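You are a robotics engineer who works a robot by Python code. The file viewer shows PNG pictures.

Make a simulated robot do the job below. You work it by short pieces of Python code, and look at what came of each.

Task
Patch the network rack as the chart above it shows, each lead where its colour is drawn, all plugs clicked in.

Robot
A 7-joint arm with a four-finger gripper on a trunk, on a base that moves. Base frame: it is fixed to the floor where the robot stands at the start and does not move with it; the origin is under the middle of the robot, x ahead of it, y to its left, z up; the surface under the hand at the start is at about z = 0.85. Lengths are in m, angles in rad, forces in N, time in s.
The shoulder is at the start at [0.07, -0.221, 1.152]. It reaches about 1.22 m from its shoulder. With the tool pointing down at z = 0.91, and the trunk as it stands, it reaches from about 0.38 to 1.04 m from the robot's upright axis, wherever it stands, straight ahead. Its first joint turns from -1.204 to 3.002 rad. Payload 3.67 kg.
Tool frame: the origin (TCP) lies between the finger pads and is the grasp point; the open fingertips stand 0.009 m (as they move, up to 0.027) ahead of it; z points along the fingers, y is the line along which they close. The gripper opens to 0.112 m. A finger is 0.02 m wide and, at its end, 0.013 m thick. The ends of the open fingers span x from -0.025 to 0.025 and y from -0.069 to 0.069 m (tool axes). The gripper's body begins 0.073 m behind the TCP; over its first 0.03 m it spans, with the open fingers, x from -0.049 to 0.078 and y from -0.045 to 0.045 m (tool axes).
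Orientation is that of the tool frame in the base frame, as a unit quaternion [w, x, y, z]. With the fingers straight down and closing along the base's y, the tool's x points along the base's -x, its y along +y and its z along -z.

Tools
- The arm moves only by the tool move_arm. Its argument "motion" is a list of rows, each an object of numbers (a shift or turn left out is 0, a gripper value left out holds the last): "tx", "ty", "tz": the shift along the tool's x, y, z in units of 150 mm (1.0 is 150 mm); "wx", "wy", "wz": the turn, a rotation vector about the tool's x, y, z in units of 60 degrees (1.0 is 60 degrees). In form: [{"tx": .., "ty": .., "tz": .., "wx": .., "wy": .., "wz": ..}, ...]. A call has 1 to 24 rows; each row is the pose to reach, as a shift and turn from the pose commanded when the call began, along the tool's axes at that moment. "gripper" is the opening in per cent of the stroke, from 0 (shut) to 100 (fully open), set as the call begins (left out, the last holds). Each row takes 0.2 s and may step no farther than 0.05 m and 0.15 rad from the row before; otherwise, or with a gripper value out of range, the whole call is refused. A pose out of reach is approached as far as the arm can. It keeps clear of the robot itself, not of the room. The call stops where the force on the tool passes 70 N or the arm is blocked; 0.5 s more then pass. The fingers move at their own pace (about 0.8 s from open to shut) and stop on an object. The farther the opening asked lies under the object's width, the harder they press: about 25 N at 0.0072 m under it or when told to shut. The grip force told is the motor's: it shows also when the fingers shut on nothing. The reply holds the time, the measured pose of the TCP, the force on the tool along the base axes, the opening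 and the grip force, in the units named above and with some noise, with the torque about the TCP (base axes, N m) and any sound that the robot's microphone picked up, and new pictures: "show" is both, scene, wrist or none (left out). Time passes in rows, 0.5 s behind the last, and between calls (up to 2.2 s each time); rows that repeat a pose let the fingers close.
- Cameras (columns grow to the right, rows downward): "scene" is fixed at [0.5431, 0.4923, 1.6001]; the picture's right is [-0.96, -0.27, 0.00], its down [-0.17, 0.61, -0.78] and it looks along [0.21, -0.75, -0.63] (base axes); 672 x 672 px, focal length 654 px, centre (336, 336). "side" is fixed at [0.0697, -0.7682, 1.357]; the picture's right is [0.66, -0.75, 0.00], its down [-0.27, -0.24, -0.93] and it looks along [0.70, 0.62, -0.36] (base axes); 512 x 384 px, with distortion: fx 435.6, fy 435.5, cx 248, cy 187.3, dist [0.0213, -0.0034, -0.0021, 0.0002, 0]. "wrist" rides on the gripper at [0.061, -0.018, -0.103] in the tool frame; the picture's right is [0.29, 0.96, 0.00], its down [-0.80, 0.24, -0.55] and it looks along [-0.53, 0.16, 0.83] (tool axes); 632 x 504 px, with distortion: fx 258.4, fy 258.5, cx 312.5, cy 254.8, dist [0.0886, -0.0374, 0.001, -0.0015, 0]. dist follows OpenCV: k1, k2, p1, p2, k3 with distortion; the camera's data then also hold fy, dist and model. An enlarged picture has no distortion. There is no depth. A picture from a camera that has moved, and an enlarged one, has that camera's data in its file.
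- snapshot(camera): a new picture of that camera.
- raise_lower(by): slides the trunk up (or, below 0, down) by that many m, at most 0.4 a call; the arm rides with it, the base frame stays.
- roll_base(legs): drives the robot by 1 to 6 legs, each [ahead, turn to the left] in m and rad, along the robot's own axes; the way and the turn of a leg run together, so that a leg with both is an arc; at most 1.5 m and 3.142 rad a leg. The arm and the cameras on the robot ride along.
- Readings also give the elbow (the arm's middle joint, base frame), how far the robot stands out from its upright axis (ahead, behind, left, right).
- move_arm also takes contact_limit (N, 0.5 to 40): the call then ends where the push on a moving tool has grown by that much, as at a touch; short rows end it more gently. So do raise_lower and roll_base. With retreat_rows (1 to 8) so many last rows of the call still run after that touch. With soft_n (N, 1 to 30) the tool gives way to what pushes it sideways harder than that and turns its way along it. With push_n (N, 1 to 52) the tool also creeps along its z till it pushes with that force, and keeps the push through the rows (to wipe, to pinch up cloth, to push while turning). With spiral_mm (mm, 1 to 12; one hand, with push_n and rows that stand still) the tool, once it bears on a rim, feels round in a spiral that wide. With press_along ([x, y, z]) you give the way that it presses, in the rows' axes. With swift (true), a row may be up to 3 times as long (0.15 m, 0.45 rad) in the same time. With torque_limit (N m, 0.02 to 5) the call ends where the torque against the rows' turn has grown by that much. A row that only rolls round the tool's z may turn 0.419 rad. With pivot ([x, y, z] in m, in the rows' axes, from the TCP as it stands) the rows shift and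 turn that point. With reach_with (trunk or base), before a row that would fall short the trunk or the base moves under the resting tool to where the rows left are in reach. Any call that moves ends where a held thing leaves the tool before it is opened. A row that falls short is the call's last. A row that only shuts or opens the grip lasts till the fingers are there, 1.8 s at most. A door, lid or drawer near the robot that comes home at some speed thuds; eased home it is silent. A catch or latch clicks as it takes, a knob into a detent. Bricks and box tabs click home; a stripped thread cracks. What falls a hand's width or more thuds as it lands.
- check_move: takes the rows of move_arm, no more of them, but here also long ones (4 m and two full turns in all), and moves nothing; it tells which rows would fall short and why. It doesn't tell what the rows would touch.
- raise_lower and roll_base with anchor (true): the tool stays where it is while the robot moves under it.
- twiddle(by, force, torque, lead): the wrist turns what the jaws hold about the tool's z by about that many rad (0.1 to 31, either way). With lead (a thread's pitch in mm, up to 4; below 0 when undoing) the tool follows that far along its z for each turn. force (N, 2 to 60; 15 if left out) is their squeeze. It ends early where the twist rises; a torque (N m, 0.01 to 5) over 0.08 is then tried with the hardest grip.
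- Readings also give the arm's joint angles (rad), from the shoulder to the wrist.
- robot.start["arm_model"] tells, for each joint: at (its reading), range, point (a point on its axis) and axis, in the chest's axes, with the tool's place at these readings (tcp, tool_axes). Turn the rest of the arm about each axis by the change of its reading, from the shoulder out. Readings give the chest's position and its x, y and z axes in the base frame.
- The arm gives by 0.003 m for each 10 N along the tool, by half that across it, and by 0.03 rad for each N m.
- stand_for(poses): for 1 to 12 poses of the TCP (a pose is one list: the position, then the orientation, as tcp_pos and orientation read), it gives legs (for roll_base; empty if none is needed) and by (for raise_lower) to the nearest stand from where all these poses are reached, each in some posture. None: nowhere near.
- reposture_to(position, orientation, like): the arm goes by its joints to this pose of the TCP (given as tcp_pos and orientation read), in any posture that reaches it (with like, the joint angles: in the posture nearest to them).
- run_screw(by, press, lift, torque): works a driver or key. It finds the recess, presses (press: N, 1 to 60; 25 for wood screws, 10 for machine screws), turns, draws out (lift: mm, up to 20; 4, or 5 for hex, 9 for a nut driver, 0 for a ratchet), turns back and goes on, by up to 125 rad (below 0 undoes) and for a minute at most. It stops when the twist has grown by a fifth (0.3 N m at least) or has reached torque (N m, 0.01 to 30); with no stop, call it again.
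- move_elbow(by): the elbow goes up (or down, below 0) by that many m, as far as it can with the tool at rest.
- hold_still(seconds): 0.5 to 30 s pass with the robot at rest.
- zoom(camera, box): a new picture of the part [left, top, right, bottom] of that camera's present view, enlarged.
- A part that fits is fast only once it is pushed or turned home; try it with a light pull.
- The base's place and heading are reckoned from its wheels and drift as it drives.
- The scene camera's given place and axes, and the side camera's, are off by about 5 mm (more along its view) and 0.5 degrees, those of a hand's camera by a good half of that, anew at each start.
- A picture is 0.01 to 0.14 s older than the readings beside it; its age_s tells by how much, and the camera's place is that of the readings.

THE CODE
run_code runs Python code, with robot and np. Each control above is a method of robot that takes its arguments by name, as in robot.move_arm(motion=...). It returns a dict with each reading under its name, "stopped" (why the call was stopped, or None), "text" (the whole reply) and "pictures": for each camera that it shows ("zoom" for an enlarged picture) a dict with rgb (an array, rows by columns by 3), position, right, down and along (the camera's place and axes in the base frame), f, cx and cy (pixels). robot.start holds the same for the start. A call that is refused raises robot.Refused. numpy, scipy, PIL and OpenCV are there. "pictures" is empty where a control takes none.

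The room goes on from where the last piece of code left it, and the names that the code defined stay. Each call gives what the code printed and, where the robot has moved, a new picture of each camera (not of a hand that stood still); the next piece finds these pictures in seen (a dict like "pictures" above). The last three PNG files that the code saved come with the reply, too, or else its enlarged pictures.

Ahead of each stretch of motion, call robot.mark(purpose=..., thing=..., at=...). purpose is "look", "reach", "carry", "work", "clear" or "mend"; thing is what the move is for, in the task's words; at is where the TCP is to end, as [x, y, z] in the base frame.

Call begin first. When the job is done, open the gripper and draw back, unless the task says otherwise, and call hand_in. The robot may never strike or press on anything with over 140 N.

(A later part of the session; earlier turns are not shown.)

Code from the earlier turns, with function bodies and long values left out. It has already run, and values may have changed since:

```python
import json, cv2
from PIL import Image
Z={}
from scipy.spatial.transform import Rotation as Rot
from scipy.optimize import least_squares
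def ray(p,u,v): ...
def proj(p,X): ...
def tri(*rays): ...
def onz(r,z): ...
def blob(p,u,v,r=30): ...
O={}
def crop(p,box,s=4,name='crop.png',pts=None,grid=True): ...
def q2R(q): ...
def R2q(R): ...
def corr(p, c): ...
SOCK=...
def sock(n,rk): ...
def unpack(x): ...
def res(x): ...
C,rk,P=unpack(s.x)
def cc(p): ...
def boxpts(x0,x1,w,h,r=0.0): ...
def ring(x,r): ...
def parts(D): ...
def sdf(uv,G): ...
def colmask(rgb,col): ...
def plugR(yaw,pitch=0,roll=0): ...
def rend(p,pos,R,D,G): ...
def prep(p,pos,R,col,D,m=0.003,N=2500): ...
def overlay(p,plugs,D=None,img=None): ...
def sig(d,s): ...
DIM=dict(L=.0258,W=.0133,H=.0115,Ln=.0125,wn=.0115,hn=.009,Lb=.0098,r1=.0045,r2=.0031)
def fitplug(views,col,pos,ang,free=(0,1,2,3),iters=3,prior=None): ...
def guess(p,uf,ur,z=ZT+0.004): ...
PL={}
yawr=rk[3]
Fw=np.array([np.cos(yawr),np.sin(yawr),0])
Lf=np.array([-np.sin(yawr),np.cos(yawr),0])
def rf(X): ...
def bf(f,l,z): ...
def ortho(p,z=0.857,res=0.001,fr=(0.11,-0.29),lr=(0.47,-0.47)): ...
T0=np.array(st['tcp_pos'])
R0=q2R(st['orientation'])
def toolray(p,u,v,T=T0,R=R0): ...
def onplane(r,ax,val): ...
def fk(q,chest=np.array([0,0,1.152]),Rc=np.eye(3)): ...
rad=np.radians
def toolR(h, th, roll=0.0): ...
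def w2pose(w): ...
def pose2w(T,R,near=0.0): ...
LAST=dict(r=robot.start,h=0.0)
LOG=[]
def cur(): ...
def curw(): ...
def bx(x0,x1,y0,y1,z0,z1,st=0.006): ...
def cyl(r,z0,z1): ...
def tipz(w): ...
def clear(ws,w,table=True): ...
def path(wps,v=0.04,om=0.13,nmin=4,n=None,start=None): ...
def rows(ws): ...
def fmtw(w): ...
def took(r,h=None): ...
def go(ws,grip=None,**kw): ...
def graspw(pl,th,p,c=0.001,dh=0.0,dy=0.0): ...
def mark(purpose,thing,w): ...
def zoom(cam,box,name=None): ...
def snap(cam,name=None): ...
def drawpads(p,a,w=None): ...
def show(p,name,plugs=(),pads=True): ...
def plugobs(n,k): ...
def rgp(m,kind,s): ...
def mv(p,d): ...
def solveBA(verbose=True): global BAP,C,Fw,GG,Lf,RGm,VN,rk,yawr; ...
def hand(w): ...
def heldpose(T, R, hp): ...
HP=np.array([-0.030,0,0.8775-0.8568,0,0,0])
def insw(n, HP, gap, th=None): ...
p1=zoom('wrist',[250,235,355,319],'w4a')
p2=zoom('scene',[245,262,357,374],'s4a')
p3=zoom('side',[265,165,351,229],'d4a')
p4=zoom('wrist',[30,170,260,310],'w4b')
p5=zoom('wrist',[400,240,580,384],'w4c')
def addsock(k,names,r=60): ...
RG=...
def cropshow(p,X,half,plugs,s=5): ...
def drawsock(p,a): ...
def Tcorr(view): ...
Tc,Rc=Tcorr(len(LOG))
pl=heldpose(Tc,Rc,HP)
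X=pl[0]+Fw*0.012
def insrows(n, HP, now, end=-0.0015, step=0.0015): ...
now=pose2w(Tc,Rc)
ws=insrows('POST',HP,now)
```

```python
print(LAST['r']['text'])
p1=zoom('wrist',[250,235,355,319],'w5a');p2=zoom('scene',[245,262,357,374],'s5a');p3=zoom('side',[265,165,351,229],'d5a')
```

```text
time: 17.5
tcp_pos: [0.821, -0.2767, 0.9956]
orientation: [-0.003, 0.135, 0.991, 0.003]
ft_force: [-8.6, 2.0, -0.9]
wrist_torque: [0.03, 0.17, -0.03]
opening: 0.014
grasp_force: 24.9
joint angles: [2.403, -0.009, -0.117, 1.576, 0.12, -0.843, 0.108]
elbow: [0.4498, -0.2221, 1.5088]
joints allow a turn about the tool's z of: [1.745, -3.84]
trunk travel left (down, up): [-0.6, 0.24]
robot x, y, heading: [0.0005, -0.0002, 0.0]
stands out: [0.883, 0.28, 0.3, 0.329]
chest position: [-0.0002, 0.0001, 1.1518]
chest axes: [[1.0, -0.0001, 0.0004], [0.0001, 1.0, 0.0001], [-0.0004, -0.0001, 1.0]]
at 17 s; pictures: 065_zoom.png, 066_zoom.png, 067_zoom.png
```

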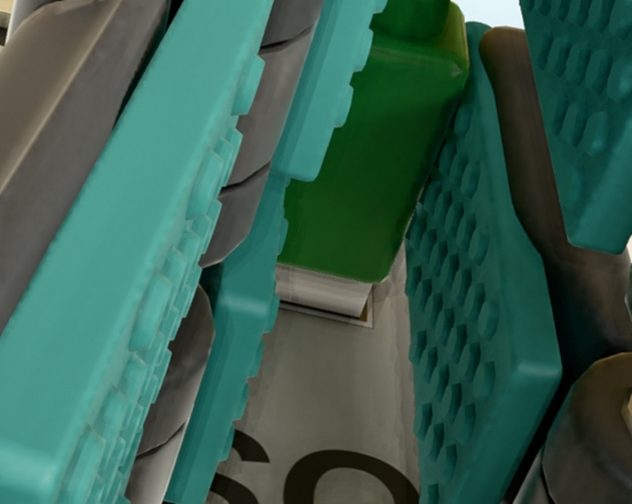

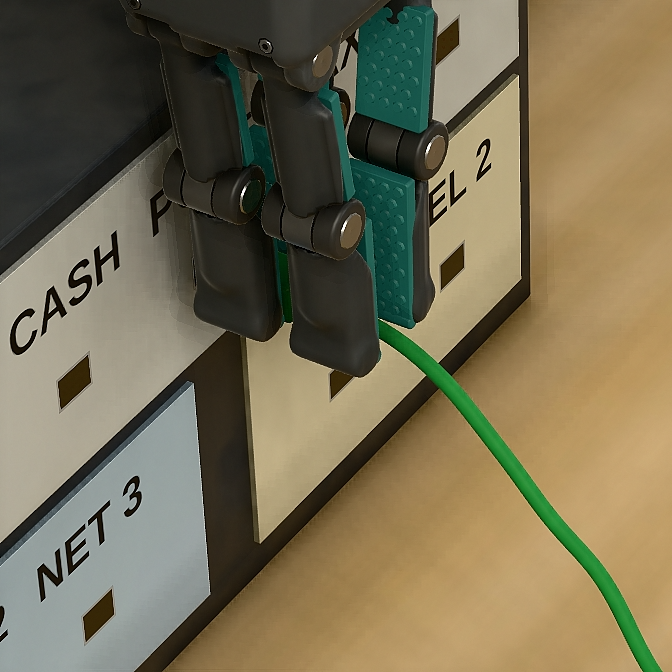

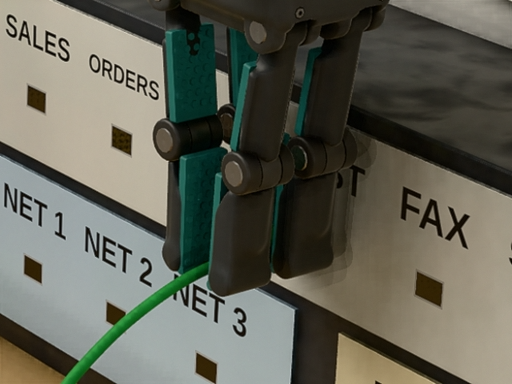

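```python
def rel(ds,**kw):
    # shifts (f,l,z) in the rack's axes from the commanded pose
    T,R=cur();mo=[]
    for d in ds:
        t=R.T@(d[0]*Fw+d[1]*Lf+np.array([0,0,d[2]]))/0.15
        mo.append(dict(tx=float(t[0]),ty=float(t[1]),tz=float(t[2])))
    if 'grip' in kw: kw['gripper']=float(kw.pop('grip')/0.112*100)
    return took(robot.move_arm(motion=mo,**kw))
r=rel([(d,0,0) for d in (0.001,0.002,0.003,0.004,0.005)],contact_limit=14)
p1=zoom('wrist',[250,235,355,319],'w6a')
```

```text
t 18.8 f -0.0296 l -0.0298 z 0.9961 h -0.02 th -0.40 roll 0.41 | F(f,l,z) [-8.7  1.2 -1.1] | open 0.014 grip 24.8 | stopped None
  q [2.398, -0.005, -0.117, 1.562, 0.119, -0.85, 0.106] torque [0.07, 0.2, 0.03]
  > joints allow a turn about the tool's z of: [1.745, -3.84]
  > heard: snap
at 19 s; pictures: scene, wrist, side, 069_zoom.png
```

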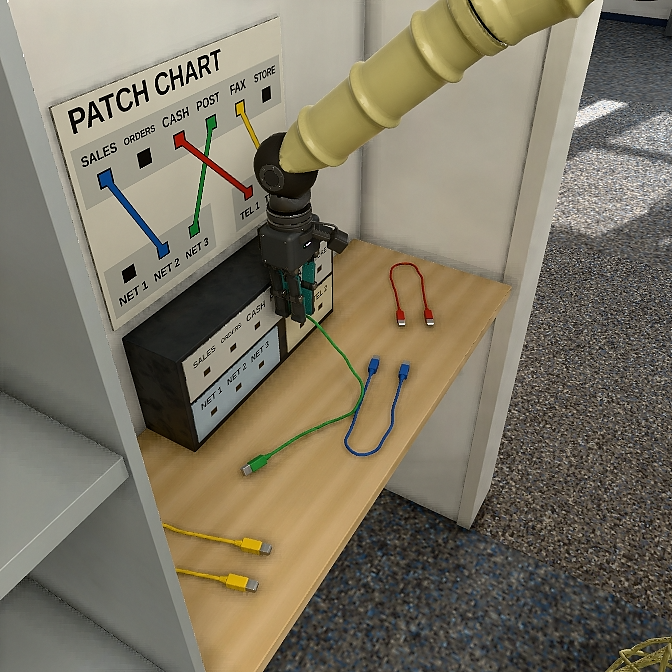

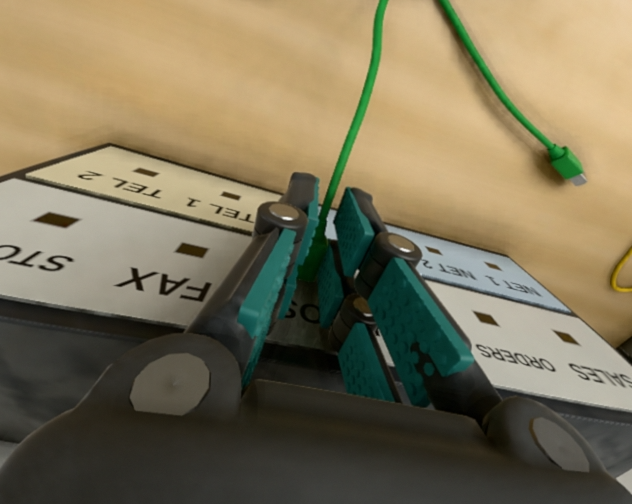

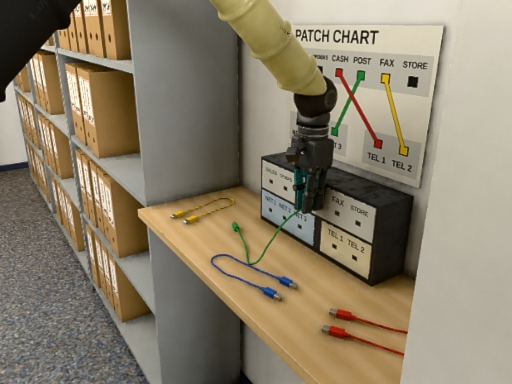

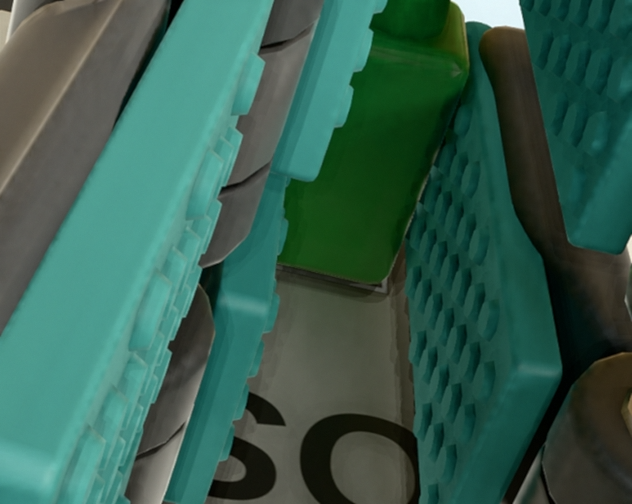

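```python
mark('work','light pull on green plug in POST',curw())
r=rel([(-d,0,0) for d in (0.002,0.004,0.0055,0.0065)])
p1=zoom('wrist',[250,235,355,319],'w7a')
p2=zoom('scene',[215,410,327,522],'s7b');p3=zoom('side',[195,200,281,264],'d7b');p4=zoom('wrist',[510,115,630,211],'w7b')
Image.fromarray(p1['rgb']).save('o0.png');Image.fromarray(p2['rgb']).save('o1.png');Image.fromarray(np.vstack([cv2.resize(p3['rgb'],(632,474)),p4['rgb']])).save('o2.png')
```

```text
t 19.9 f -0.0297 l -0.0297 z 0.9958 h -0.01 th -0.05 roll 0.34 | F(f,l,z) [ 6.7 -0.9 -4.1] | open 0.014 grip 25.5 | stopped None
  q [2.403, -0.007, -0.117, 1.574, 0.119, -0.836, 0.106] torque [0.01, -0.02, -0.01]
  > joints allow a turn about the tool's z of: [1.745, -3.84]
at 20 s; pictures: scene, wrist, side, o0.png, o1.png, o2.png
```

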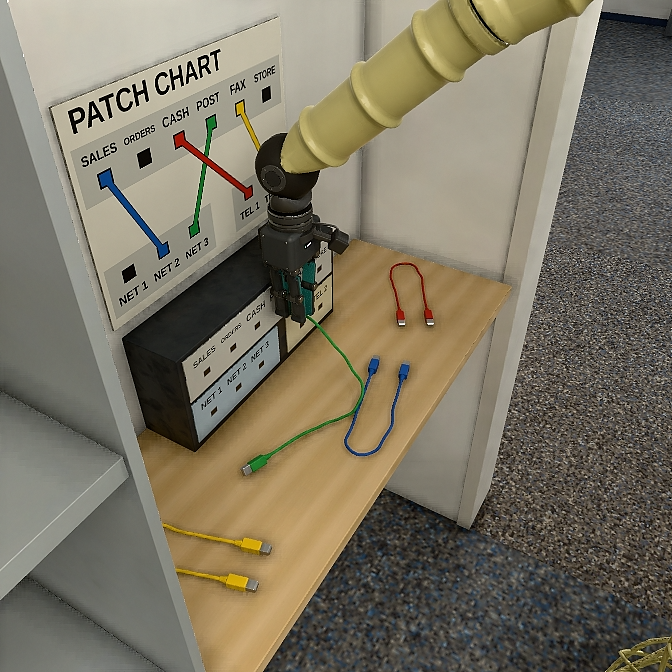

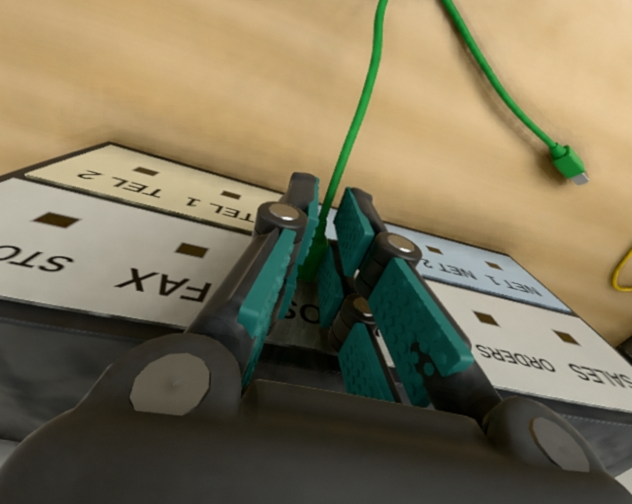

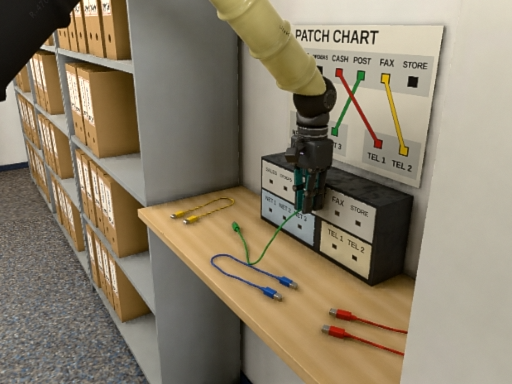

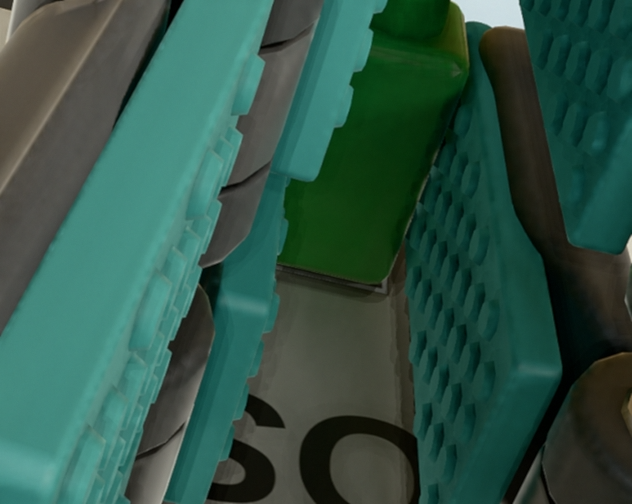

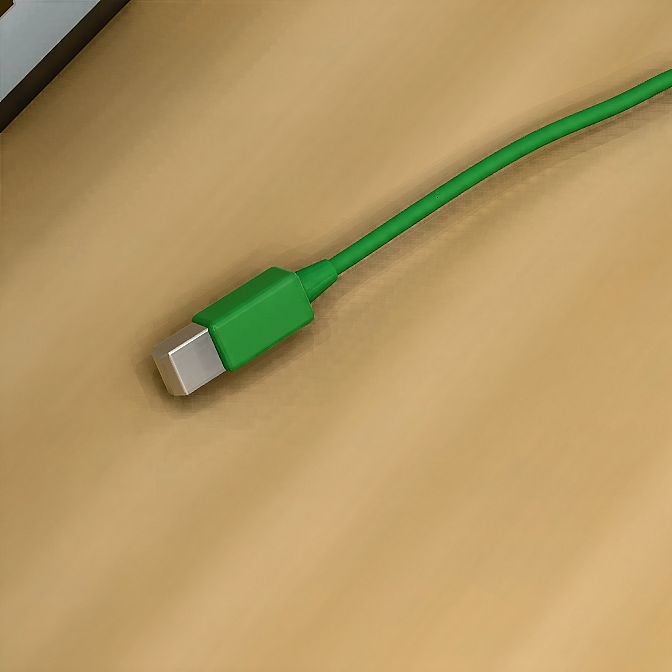

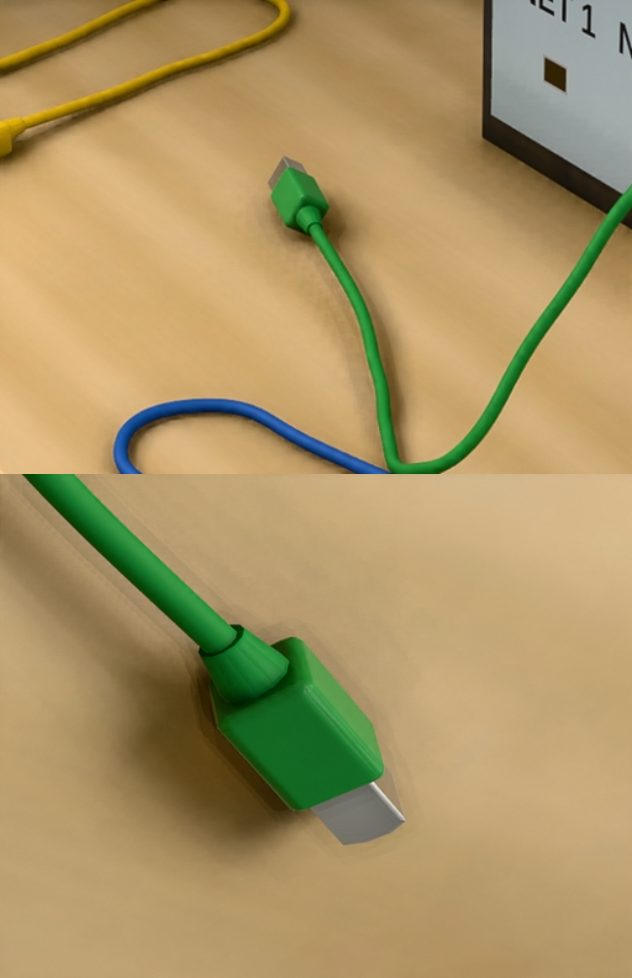

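```python
def colmask(rgb,col):
    a=rgb.astype(float)+8;R,G,B=a[...,0],a[...,1],a[...,2]
    if col=='red': s=(0.5-G/R)/0.25
    if col=='blue': s=np.minimum((B-R)/(B+R)/0.3-0.45,(B-G)/(B+G)/0.15-0.5)
    if col=='green': s=np.minimum((G-R)/(G+R)/0.3-0.55,(G-B)/(G+B)/0.15-0.9)
    if col=='yellow': s=(0.33-B/R)/0.16
    return np.clip(0.5+s*0.8,0,1)
vs=[cc(p) for p in (p2,p3,p4)]
X,e=tri(ray(vs[0],210,345),ray(vs[2],345,315));print(rf(X),e)
Xr,e=tri(ray(vs[0],335,268),ray(vs[1],256,185),ray(vs[2],222,165));print(rf(Xr),e)
d=X-Xr;yaw=np.arctan2(d[1],d[0]);pit=-np.arcsin(d[2]/np.linalg.norm(d))
best=[]
for ro in (-45,45,-20,20):
    x,e=fitplug(vs,'green',X,[yaw,pit,rad(ro)],free=range(6));best.append((e,x));print(ro,rf(x[:3]),np.degrees(x[3]-yawr),np.degrees(x[4:]),e)
x=min(best,key=lambda a:a[0])[1];PL['gB']=x
ims=[overlay(v,[(x[:3],plugR(*x[3:]))]) for v in vs]
for i,a in enumerate(ims):Image.fromarray(a).save(f'o{i}.png')
```

```text
[-0.0879  0.1876  0.8622] [0.001998030264282684, 0.001998030264282462]
[-0.1002  0.152   0.8606] [0.0009696797824786783, 0.0002494185790500009, 0.0007622374547475467]
-45 [-0.0886  0.1871  0.8601] 72.29027280109399 [ -1.1706 -59.8878] 0.14771690136647384
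45 [-0.0882  0.1869  0.8601] 71.15597390697823 [-1.3113 22.6825] 0.18265774346027538
-20 [-0.0882  0.1869  0.8601] 71.15597828410255 [-1.3113 22.6825] 0.18265775960091743
20 [-0.0882  0.1869  0.8601] 71.15603270363883 [-1.3115 22.6828] 0.182644347587832
at 20 s; pictures: o0.png, o1.png, o2.png
```

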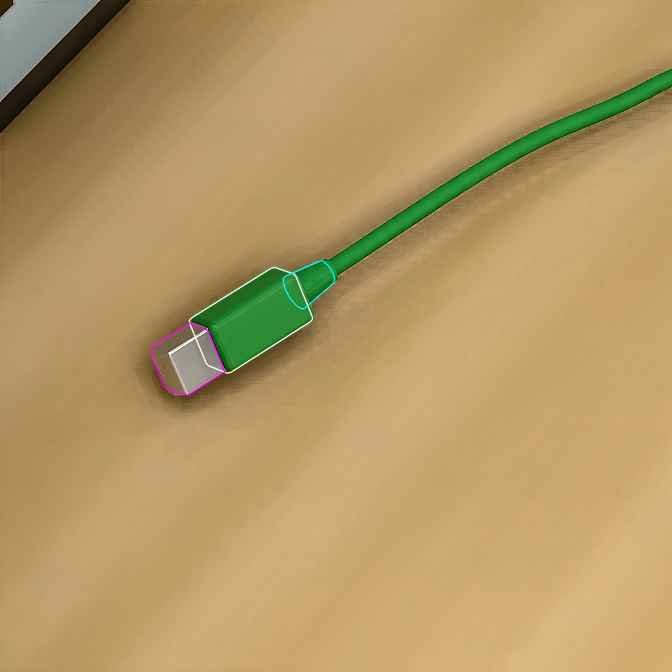

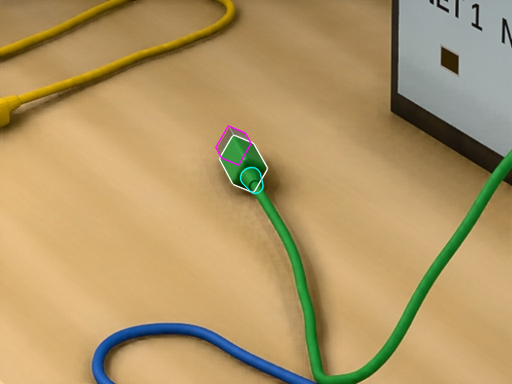

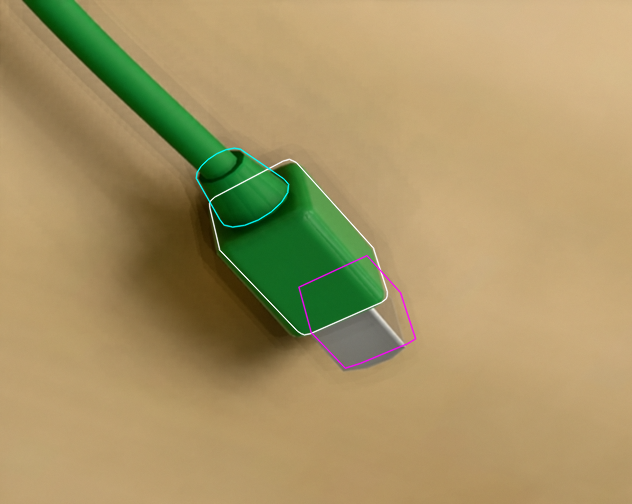

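```python
def fitdims(sets):
    # sets: (views,col,x6,free)
    keys=['L','W','H'];x0=np.array([DIM[k] for k in keys])
    pres=[[prep(p,x[:3],plugR(*x[3:]),col,DIM,m=0.0025,N=4000) for p in vs] for vs,col,x,free in sets]
    sc=np.array([.001]*3+[.05]*3)
    def f(y):
        D=dict(DIM,**dict(zip(keys,x0+y[:3]*.001)));i=3;r=[]
        for (vs,col,x,free),pre in zip(sets,pres):
            z=x.copy();free=list(free);z[free]+=y[i:i+len(free)]*sc[free];i+=len(free)
            for p,(G,M,s_) in zip(vs,pre): r.append(sig(rend(p,z[:3],plugR(*z[3:]),D,G)[0],s_)-M)
        return np.concatenate(r)
    s=least_squares(f,np.zeros(3+sum(len(a[3]) for a in sets)),loss='soft_l1',f_scale=.3,max_nfev=25)
    return x0+s.x[:3]*.001
xa,e=fitplug([cc(Z['w2a'])],'green',PL['gA'][:3],PL['gA'][3:],free=(0,1,3))
print('close wrist',fitdims([([cc(Z['w2a'])],'green',xa,(0,1,3))]))
for k in ('s7b','d7b','w7b'):
    x1,e=fitplug([cc(Z[k])],'green',PL['gB'][:3],PL['gB'][3:],free=(0,1,3,5));print(k,rf(x1[:3]),np.degrees(x1[3]-yawr),np.degrees(x1[5]),e)
print('red',fitdims([([cc(Z[k])],'red',PL[n],(0,1,3)) for k in ('s_red','d_red','w_red') for n in ('rA','rB')]))
```

```text
close wrist [0.0254 0.0134 0.0105]
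s7b [-0.0886  0.1867  0.8601] 72.08742417599261 -63.24208715281683 0.04184827076089272
d7b [-0.0886  0.1875  0.8601] 72.23386050854376 -59.60746521845769 0.16647198836666766
w7b [-0.0879  0.1869  0.8601] 71.19963066917309 -57.606367746192376 0.10140329520580812
red [0.0259 0.0135 0.0118]
at 20 s; pictures: none, as the robot has not moved
```

```python
DIM.update(W=.0134,H=.0113)
TZ=0.8513;ZT=TZ+DIM['H']/2
def plugframe(pl):
    P=rf(pl[:3]);h=pl[3]-yawr;return P,np.array([np.cos(h),np.sin(h),0]),np.array([-np.sin(h),np.cos(h),0])
vs=[cc(Z[k]) for k in ('s7b','d7b','w7b')]
P,ef,el=plugframe(PL['gB'])
# cable behind the plug: scene rays cut with heights
for uv in [(360,252),(400,224),(450,190),(500,160),(560,130)]:
    for z in (0.857,0.860):
        X=rf(onz(ray(vs[0],*uv),z))-P;print(uv,z,np.round([X@ef*1000,X@el*1000],1),np.round(proj(vs[1],bf(*(X+P)))[0]),end=' | ')
    print()
TH=rad(7);PP=0.0135
g=graspw(PL['gB'],TH,PP,c=0.0003);print(fmtw(g))
hov=g+np.r_[el*0.0069+[0,0,0.010+0.014],0,0,0]
w0=curw();w0c=w0+[-0.0028,0,0,0,0,0]
ws=path([w0+[-0.003,0,0.016,0,0,0],[-0.05,-0.02,1.03,rad(4),rad(1)],[-0.085,0.07,1.0,rad(40),rad(5)],hov+[0,-0.005,0.03,rad(-3),0,0],hov],v=0.03)
ws=np.r_[[w0,w0],ws]
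print(len(ws),clear(ws,0.024));print(robot.check_move(motion=rows(ws))['text'])
for w in ws:print(fmtw(w))
```

```text
(360, 252) 0.857 [-46.5  -1.2] [265. 202.] | (360, 252) 0.86 [-45.1   1. ] [259. 195.] | 
(400, 224) 0.857 [-59.3  -1.7] [273. 215.] | (400, 224) 0.86 [-57.9   0.5] [268. 208.] | 
(450, 190) 0.857 [-75.4  -2.1] [284. 232.] | (450, 190) 0.86 [-73.9   0.1] [278. 225.] | 
(500, 160) 0.857 [-90.9  -1.5] [292. 249.] | (500, 160) 0.86 [-89.3   0.7] [286. 242.] | 
(560, 130) 0.857 [-108.5    0.8] [298. 270.] | (560, 130) 0.86 [-106.8    3. ] [292. 262.] | 
f -0.1012 l 0.1475 z 0.8807 h 72.29 th 7.00 roll 0.00
17 {'rack': (0.0027, 'fingers', 0), 'back': (0.0625, 'wrist', 0), 'left': (0.2572, 'box', 16), 'right': (0.3556, 'wrist', 0), 'table': (0.0237, 'fingers', 16)}
every row is in reach
f -0.0297 l -0.0297 z 0.9958 h -0.01 th -0.05 roll 0.34
f -0.0297 l -0.0297 z 0.9958 h -0.01 th -0.05 roll 0.34
f -0.0302 l -0.0297 z 1.0005 h -0.01 th -0.05 roll 0.34
f -0.0338 l -0.0295 z 1.0142 h 0.06 th -0.02 roll 0.33
f -0.0489 l -0.0211 z 1.0298 h 3.56 th 0.91 roll 0.01
f -0.0608 l -0.0039 z 1.0280 h 10.55 th 2.04 roll 0.00
f -0.0682 l 0.0136 z 1.0232 h 17.58 th 2.90 roll 0.00
f -0.0738 l 0.0313 z 1.0170 h 24.62 th 3.63 roll 0.00
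f -0.0787 l 0.0490 z 1.0097 h 31.67 th 4.29 roll 0.00
f -0.0839 l 0.0668 z 1.0016 h 38.73 th 4.89 roll 0.00
f -0.0902 l 0.0850 z 0.9923 h 45.79 th 5.48 roll 0.00
f -0.0967 l 0.1039 z 0.9811 h 52.84 th 6.06 roll 0.00
f -0.1027 l 0.1226 z 0.9667 h 59.91 th 6.58 roll 0.00
f -0.1072 l 0.1396 z 0.9459 h 66.85 th 6.95 roll 0.00
f -0.1078 l 0.1472 z 0.9235 h 70.73 th 7.00 roll 0.00
f -0.1078 l 0.1491 z 0.9094 h 71.93 th 7.00 roll 0.00
f -0.1078 l 0.1496 z 0.9047 h 72.29 th 7.00 roll 0.00
at 20 s; pictures: scene, wrist, side
```

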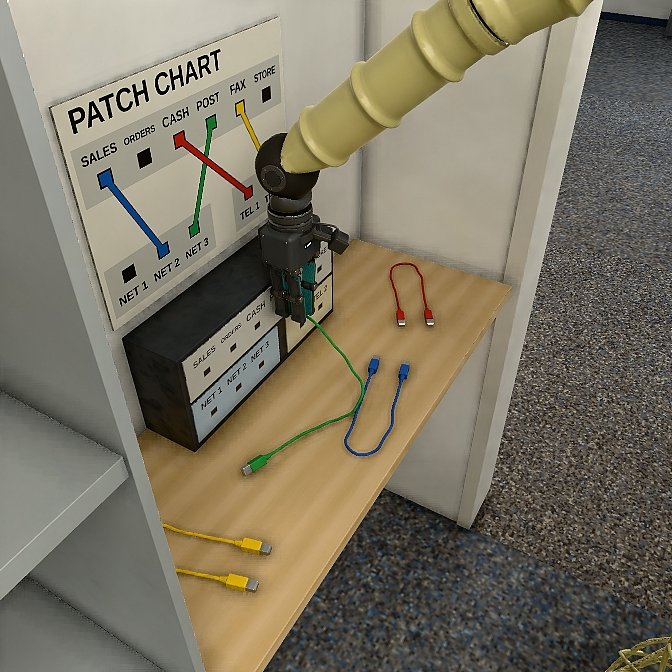

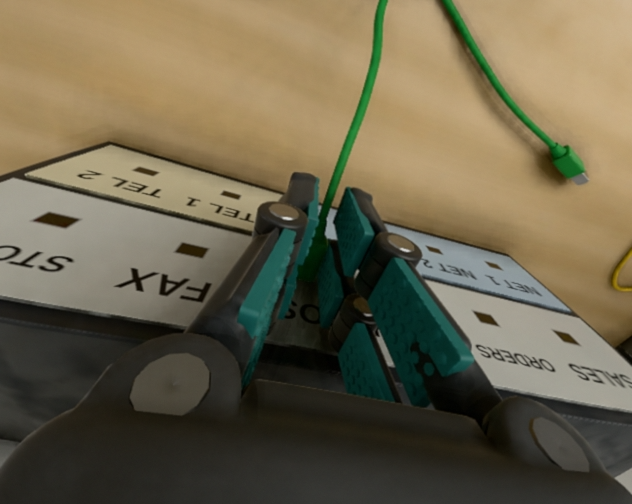

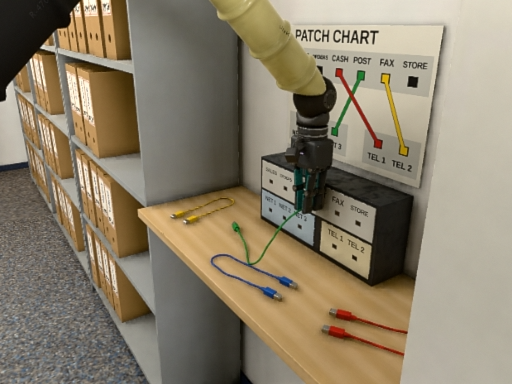

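```python
mark('reach','green lead, second plug',g)
r=go(ws[1:],grip=0.024)
print(fmtw(hov))
p1=zoom('wrist',[240,170,400,330],'w8a');p2=zoom('scene',[215,410,327,522],'s8a');p3=zoom('side',[195,185,281,249],'d8a')
pl=[(PL['gB'][:3],plugR(*PL['gB'][3:]))]
for i,p in enumerate((p1,p2,p3)): show(p,f'o{i}.png',pl)
```

```text
t 25.1 f -0.1115 l 0.1492 z 0.9045 h 72.30 th 6.66 roll -0.22 | F(f,l,z) [-0.1 -0.9 -0.5] | open 0.0237 grip 0.1 | stopped None
  q [2.313, 0.04, 0.269, 1.691, -0.257, -0.578, -0.637] torque [-0.02, -0.02, -0.01]
  > joints allow a turn about the tool's z of: [1.92, -2.967]
f -0.1078 l 0.1496 z 0.9047 h 72.29 th 7.00 roll 0.00
at 25 s; pictures: scene, wrist, side, o0.png, o1.png, o2.png
```

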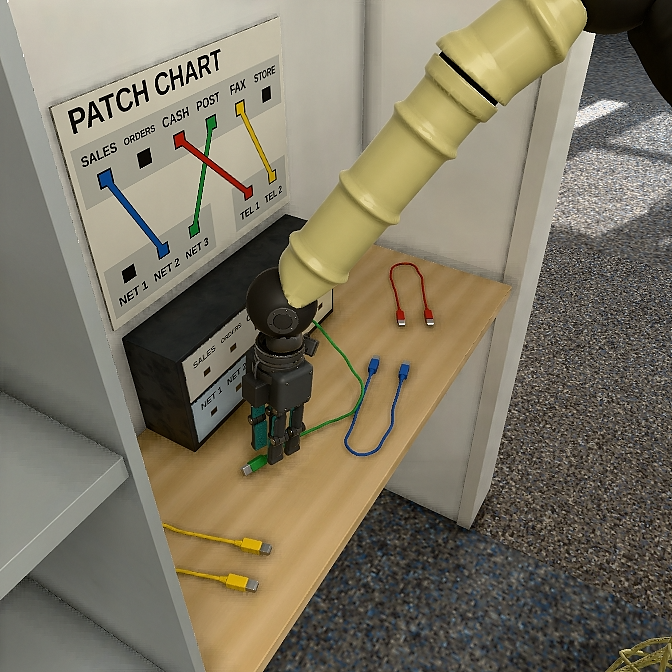

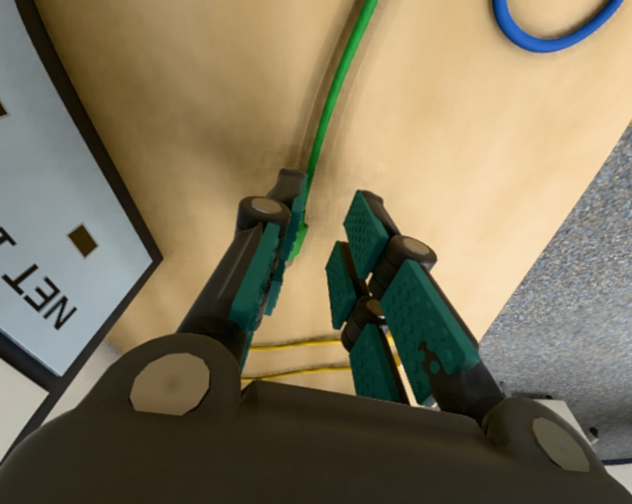

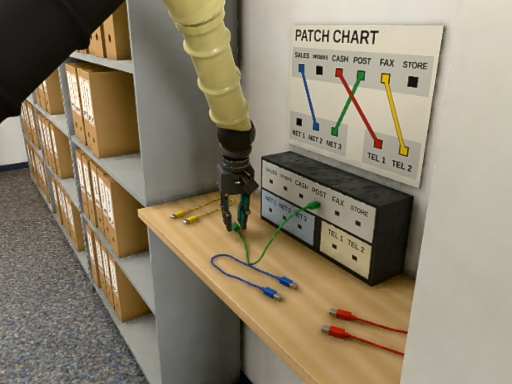

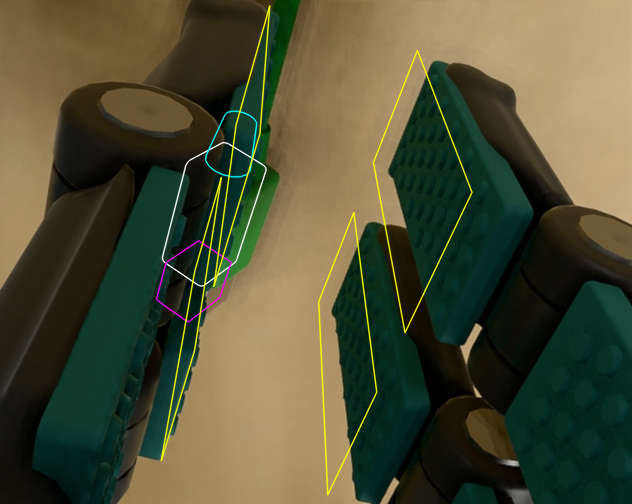

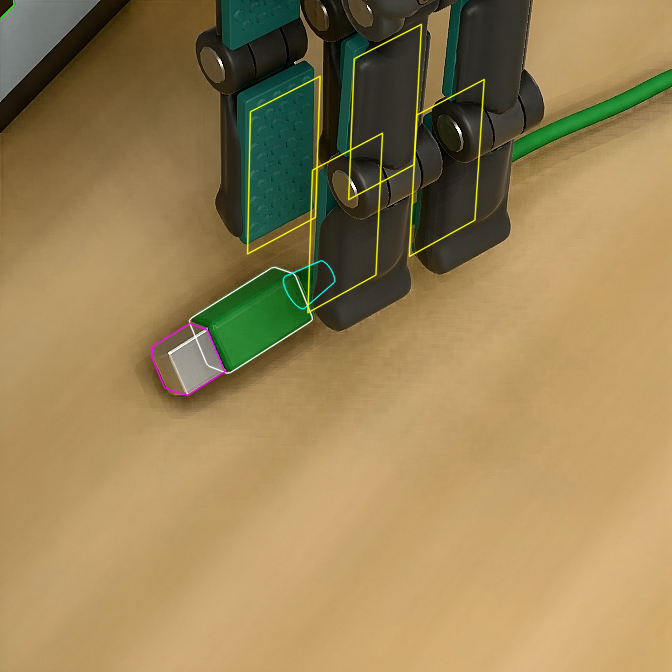

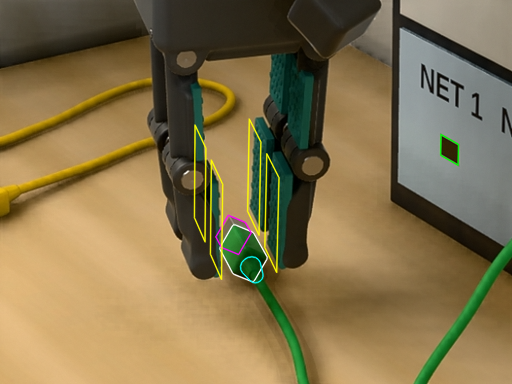

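```python
import time
def camR(p):
    R=np.stack([p['right'],p['down'],p['along']],1);U,_,Vt=np.linalg.svd(R);return U@Vt
t0=time.time()
rs=[robot.snapshot(camera='wrist') for i in range(8)]
print(time.time()-t0,rs[0].keys(),rs[0]['text'])
ps=[r['pictures']['wrist'] for r in rs]
print(np.array([p['position'] for p in ps]))
print(np.array([Rot.from_matrix(camR(ps[0]).T@camR(p)).as_rotvec()*1000 for p in ps]))
T,R=cur();print(R.T@(ps[0]['position']-T),R.T@camR(ps[0]))
p=robot.start['pictures']['wrist'];print(R0.T@(p['position']-T0),R0.T@camR(p))
for k in ('w1a','w2a','w3a','w4a','w5a','w6a','w7a','w8a'):
    p=Z[k];print(k,p['R'].T@(p['position']-p['T']),Rot.from_matrix(p['R'].T@camR(p)).as_rotvec())
```

```text
6.06110954284668 dict_keys(['stopped', 'text', 'taken', 'pictures']) taken
[[ 0.7675 -0.1538  1.0003]
 [ 0.7675 -0.1538  1.0003]
 [ 0.7675 -0.1538  1.0003]
 [ 0.7675 -0.1538  1.0003]
 [ 0.7675 -0.1538  1.0003]
 [ 0.7675 -0.1538  1.0003]
 [ 0.7675 -0.1538  1.0003]
 [ 0.7675 -0.1538  1.0003]]
[[0. 0. 0.]
 [0. 0. 0.]
 [0. 0. 0.]
 [0. 0. 0.]
 [0. 0. 0.]
 [0. 0. 0.]
 [0. 0. 0.]
 [0. 0. 0.]]
[ 0.0619 -0.0173 -0.1036] [[ 0.289  -0.7961 -0.5316]
 [ 0.9573  0.2406  0.1601]
 [ 0.0005 -0.5552  0.8317]]
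[ 0.0619 -0.0199 -0.1029] [[ 0.2882 -0.7964 -0.5316]
 [ 0.9576  0.2375  0.1633]
 [-0.0038 -0.5561  0.8311]]
w1a [ 0.0615 -0.0199 -0.1043] [-0.5033 -0.3725  1.2382]
w2a [ 0.0621 -0.0189 -0.1043] [-0.5049 -0.3723  1.2382]
w3a [ 0.0604 -0.0193 -0.1033] [-0.5063 -0.3763  1.2424]
w4a [ 0.0632 -0.0183 -0.1047] [-0.5034 -0.3773  1.2396]
w5a [ 0.0615 -0.018  -0.1048] [-0.5042 -0.3749  1.2385]
w6a [ 0.0615 -0.0195 -0.1034] [-0.5025 -0.3742  1.2397]
w7a [ 0.0607 -0.0193 -0.1032] [-0.5044 -0.3768  1.2383]
w8a [ 0.0619 -0.0173 -0.1036] [-0.5051 -0.3758  1.2383]
at 25 s; pictures: none, as the robot has not moved
```

```python
ks=['w_rb','w1a','w2a','w3a','w4a','w5a','w6a','w7a','w8a']
A=[]
for k in ks:
    p=Z[k];r=robot.start if p['view']==0 else LOG[p['view']-1]
    Tf,Rf,_=fk(r['joint angles'],np.array(r['chest position']),np.array(r['chest axes']).T)
    A.append(np.r_[Rf.T@(p['position']-Tf)*1000,Rot.from_matrix(Rf.T@camR(p)).as_rotvec()*1000,(np.array(r['tcp_pos'])-Tf)*1000])
A=np.array(A);print(np.round(A,1));print(A.mean(0),A.std(0))
print([ (k,v['position']) for k,v in seen.items()])
```

```text
[[  61.6  -19.2 -103.3 -506.8 -374.  1239.9    0.3    0.5    0.3]
 [  60.9  -20.  -102.9 -504.  -374.7 1239.5    0.9   -0.    -1.4]
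 [  61.5  -18.2 -103.2 -503.7 -373.9 1239.4    0.5    0.6   -1.1]
 [  60.4  -20.6 -103.7 -505.6 -375.8 1239.6    0.3   -1.2    0.3]
 [  62.3  -19.7 -104.  -503.8 -375.3 1239.3    0.4   -1.4   -0.7]
 [  61.1  -19.4 -104.9 -507.6 -375.1 1239.8    0.3   -1.3    0.3]
 [  62.1  -20.4 -102.8 -504.5 -373.3 1240.5   -0.7   -0.5   -0.6]
 [  60.2  -18.8 -104.3 -506.  -376.5 1239.3    0.7    0.4    1.2]
 [  62.1  -18.  -103.  -505.3 -375.1 1239.4    0.5   -0.5   -0.7]]
[  61.3366  -19.3737 -103.5546 -505.2399 -374.8781 1239.6382    0.3652   -0.3625   -0.254 ] [0.707  0.859  0.6762 1.2878 0.9494 0.3465 0.4176 0.7497 0.7719]
[('scene', array([0.5431, 0.4923, 1.6001])), ('wrist', array([ 0.7675, -0.1538,  1.0003])), ('side', array([ 0.0697, -0.7682,  1.357 ]))]
at 25 s; pictures: none, as the robot has not moved
```

```python
MP=np.array([0.06145,-0.01905,-0.1037]);MR=Rot.from_rotvec([-0.5048,-0.3749,1.2394]).as_matrix()
FUS={}
def fuse(view,p=None):
    if view in FUS and (FUS[view][2] or p is None): return FUS[view][:2]
    r=robot.start if view==0 else LOG[view-1]
    Tf,Rf,_=fk(r['joint angles'],np.array(r['chest position']),np.array(r['chest axes']).T)
    Ts=[np.array(r['tcp_pos']),Tf+np.array([.0003,-.0002,-.0002])];Rs=[q2R(r['orientation']),Rf]
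    if p is not None:
        Rc=camR(p)@MR.T;Rs.append(Rc)
    R=Rot.from_matrix(np.array(Rs)).mean().as_matrix()
    if p is not None: Ts.append(p['position']-R@MP)
    FUS[view]=(np.mean(Ts,0),R,p is not None);return FUS[view][:2]
def repose(p):
    if p['cam']=='wrist':
        T,R=fuse(p['view'],p);p['position']=T+R@MP;p['right'],p['down'],p['along']=(R@MR).T
    p['T'],p['R']=fuse(p['view'])
    return p
for k in sorted(Z,key=lambda k:Z[k]['cam']!='wrist'): repose(Z[k])
def cur(): return fuse(len(LOG))
def zoom(cam,box,name=None):
    r=robot.zoom(camera=cam,box=[int(round(b)) for b in box])
    p=r['pictures']['zoom'];p['cam']=cam;p['view']=len(LOG);repose(p)
    if name: Z[name]=p
    return p
DIM.update(W=.0137,H=.0117)
s=solveBA()
for n in BAP:
    if n[:2]=='c_':print(n,rf(BAP[n]))
print(fmtw(curw()))
x,e=fitplug([cc(Z[k]) for k in ('s7b','d7b','s8a')],'green',PL['gB'][:3],PL['gB'][3:],free=range(6));print(rf(x[:3]),np.degrees(x[3]-yawr),np.degrees(x[4:]),e)
PL['gB']=x
pl=[(PL['gB'][:3],plugR(*PL['gB'][3:]))]
def tipz(w): return -0.027+np.sqrt(0.054**2-(w/2-0.016)**2)
for i,k in enumerate(('w8a','s8a','d8a')): show(Z[k],f'o{i}.png',pl)
```

```text
{'scene': array([-0.002 ,  0.0012, -0.0005, -0.0065,  0.0033,  0.0091]), 'side': array([-0.0006, -0.0013,  0.0021,  0.0051,  0.0026,  0.0011]), 'wrist': array([-0.0025, -0.0028,  0.006 ,  0.0026,  0.0019,  0.0023])} 
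rack [ 0.8615 -0.2566  0.8955 -0.2689  0.06    0.08  ] -15.406614077342809 grip [0.025  0.0049 0.0564 0.0076] [ 0.019   0.0404 -0.1298  0.019   0.0403 -0.0877  0.0256  0.028  -0.0782] cost 53.45861989931145 331 max 3.4115906890587175
sd [0.0003 0.0006 0.0009 0.0015 0.0015 0.0013 0.0004 0.0003 0.001  0.0012 0.     0.0001 0.0002 0.0002 0.0003 0.0009]
view 0 [-0.     -0.2135 -0.2878 -0.7339 -0.4807 -0.567 ]
view 1 [-0.2533  0.0324  0.3559  1.4371  1.6549  1.3063]
view 5 [ 0.0457  0.0858 -0.0191  0.2208 -0.5271 -0.3096]
view 6 [ 0.1708  0.0515 -0.0413 -1.2904 -0.5959 -0.5877]
c_yA [-0.1635  0.2856  0.8536]
c_yB [-0.1784  0.3353  0.8532]
c_bA [-0.1379 -0.0966  0.8567]
c_bB [-0.1882 -0.1097  0.8566]
c_rA [-0.1171 -0.2404  0.8564]
c_rB [-0.1611 -0.2682  0.8564]
c_gA [0.0049 0.2493 0.8569]
c_gB [-0.0291  0.2885  0.857 ]
f -0.1125 l 0.1494 z 0.9046 h 72.35 th 6.69 roll -0.25
[-0.0888  0.187   0.8596] 71.74024973534877 [  0.1031 -58.1054] 0.15223495257133526
at 25 s; pictures: o0.png, o1.png, o2.png
```

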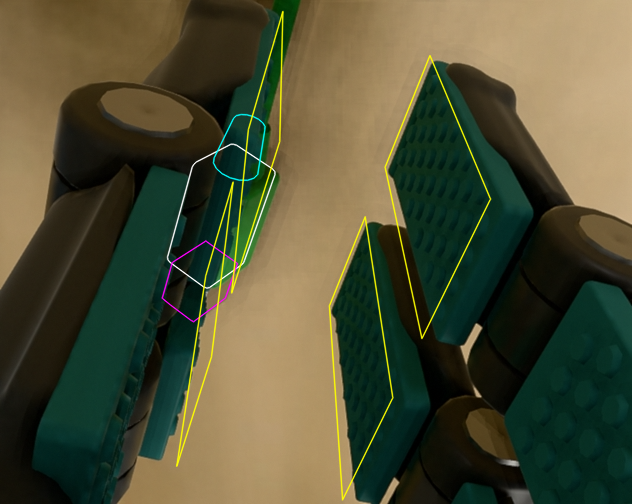

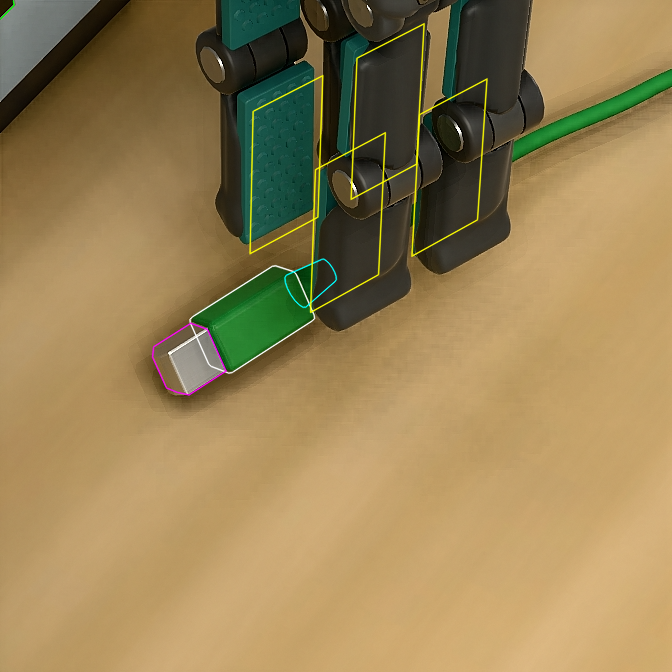

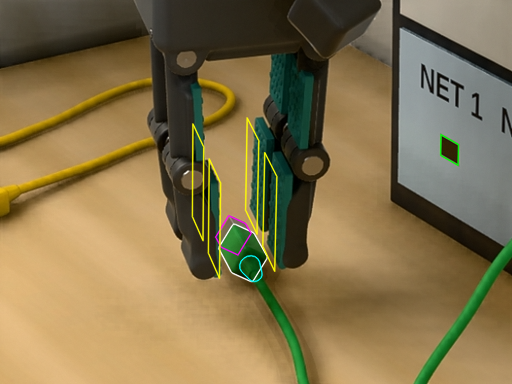

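```python
TZ=0.851;ZT=0.8568
P,ef,el=plugframe(PL['gB'])
g=graspw(PL['gB'],TH,PP,c=0.0003);print(fmtw(g))
def rollin(g,el,phi0,phis,b=0.0068,w=0.017,pre=0.001,sgn=1):
    W,H=0.014,0.012;s,c=np.sin(phi0),np.cos(phi0)
    ybl=W/2*c-H/2*s;out=[]
    for ph in phis:
        y=ybl-(W*np.cos(ph)-b*np.sin(ph))+0.0004+w/2+0.0007
        z=W*np.sin(ph)+b*np.cos(ph)-0.0046-pre
        out.append(g+np.r_[sgn*el*y+[0,0,z],0,0,0])
    return np.array(out)
arc=rollin(g,el,rad(59),rad(np.array([59,59,52,45,38,31,24,17,10.])))
ws=np.r_[path([arc[0]+[0,0,0.005,0,0,0]],n=3),[arc[0]+[0,0,0.0025,0,0,0]],arc]
for w in ws: print(fmtw(w))
mark('reach','green lead, second plug: roll it flat between the pads',g)
r=go(ws,grip=0.017,contact_limit=12)
p1=zoom('wrist',[250,195,390,307],'w9a');p2=zoom('scene',[215,410,327,522],'s9a');p3=zoom('side',[205,195,269,243],'d9a')
```

```text
f -0.1018 l 0.1476 z 0.8804 h 71.74 th 7.00 roll 0.00
f -0.1116 l 0.1495 z 0.9027 h 72.23 th 6.75 roll -0.20
f -0.1090 l 0.1496 z 0.8971 h 71.86 th 6.94 roll -0.05
f -0.1082 l 0.1497 z 0.8953 h 71.74 th 7.00 roll 0.00
f -0.1082 l 0.1497 z 0.8928 h 71.74 th 7.00 roll 0.00
f -0.1082 l 0.1497 z 0.8903 h 71.74 th 7.00 roll 0.00
f -0.1082 l 0.1497 z 0.8903 h 71.74 th 7.00 roll 0.00
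f -0.1064 l 0.1491 z 0.8900 h 71.74 th 7.00 roll 0.00
f -0.1046 l 0.1485 z 0.8895 h 71.74 th 7.00 roll 0.00
f -0.1030 l 0.1480 z 0.8887 h 71.74 th 7.00 roll 0.00
f -0.1014 l 0.1474 z 0.8878 h 71.74 th 7.00 roll 0.00
f -0.0999 l 0.1470 z 0.8867 h 71.74 th 7.00 roll 0.00
f -0.0986 l 0.1465 z 0.8853 h 71.74 th 7.00 roll 0.00
f -0.0975 l 0.1462 z 0.8839 h 71.74 th 7.00 roll 0.00
t 28.1 f -0.0962 l 0.1455 z 0.8834 h 71.84 th 6.99 roll 0.21 | F(f,l,z) [-0.1 -0.5 -0.2] | open 0.0171 grip 0.0 | stopped None
  q [2.265, 0.052, 0.264, 1.651, -0.258, -0.574, -0.649] torque [-0.01, -0.01, -0.02]
  > joints allow a turn about the tool's z of: [2.269, -2.967]
at 28 s; pictures: scene, wrist, side, 093_zoom.png, 094_zoom.png, 095_zoom.png
```

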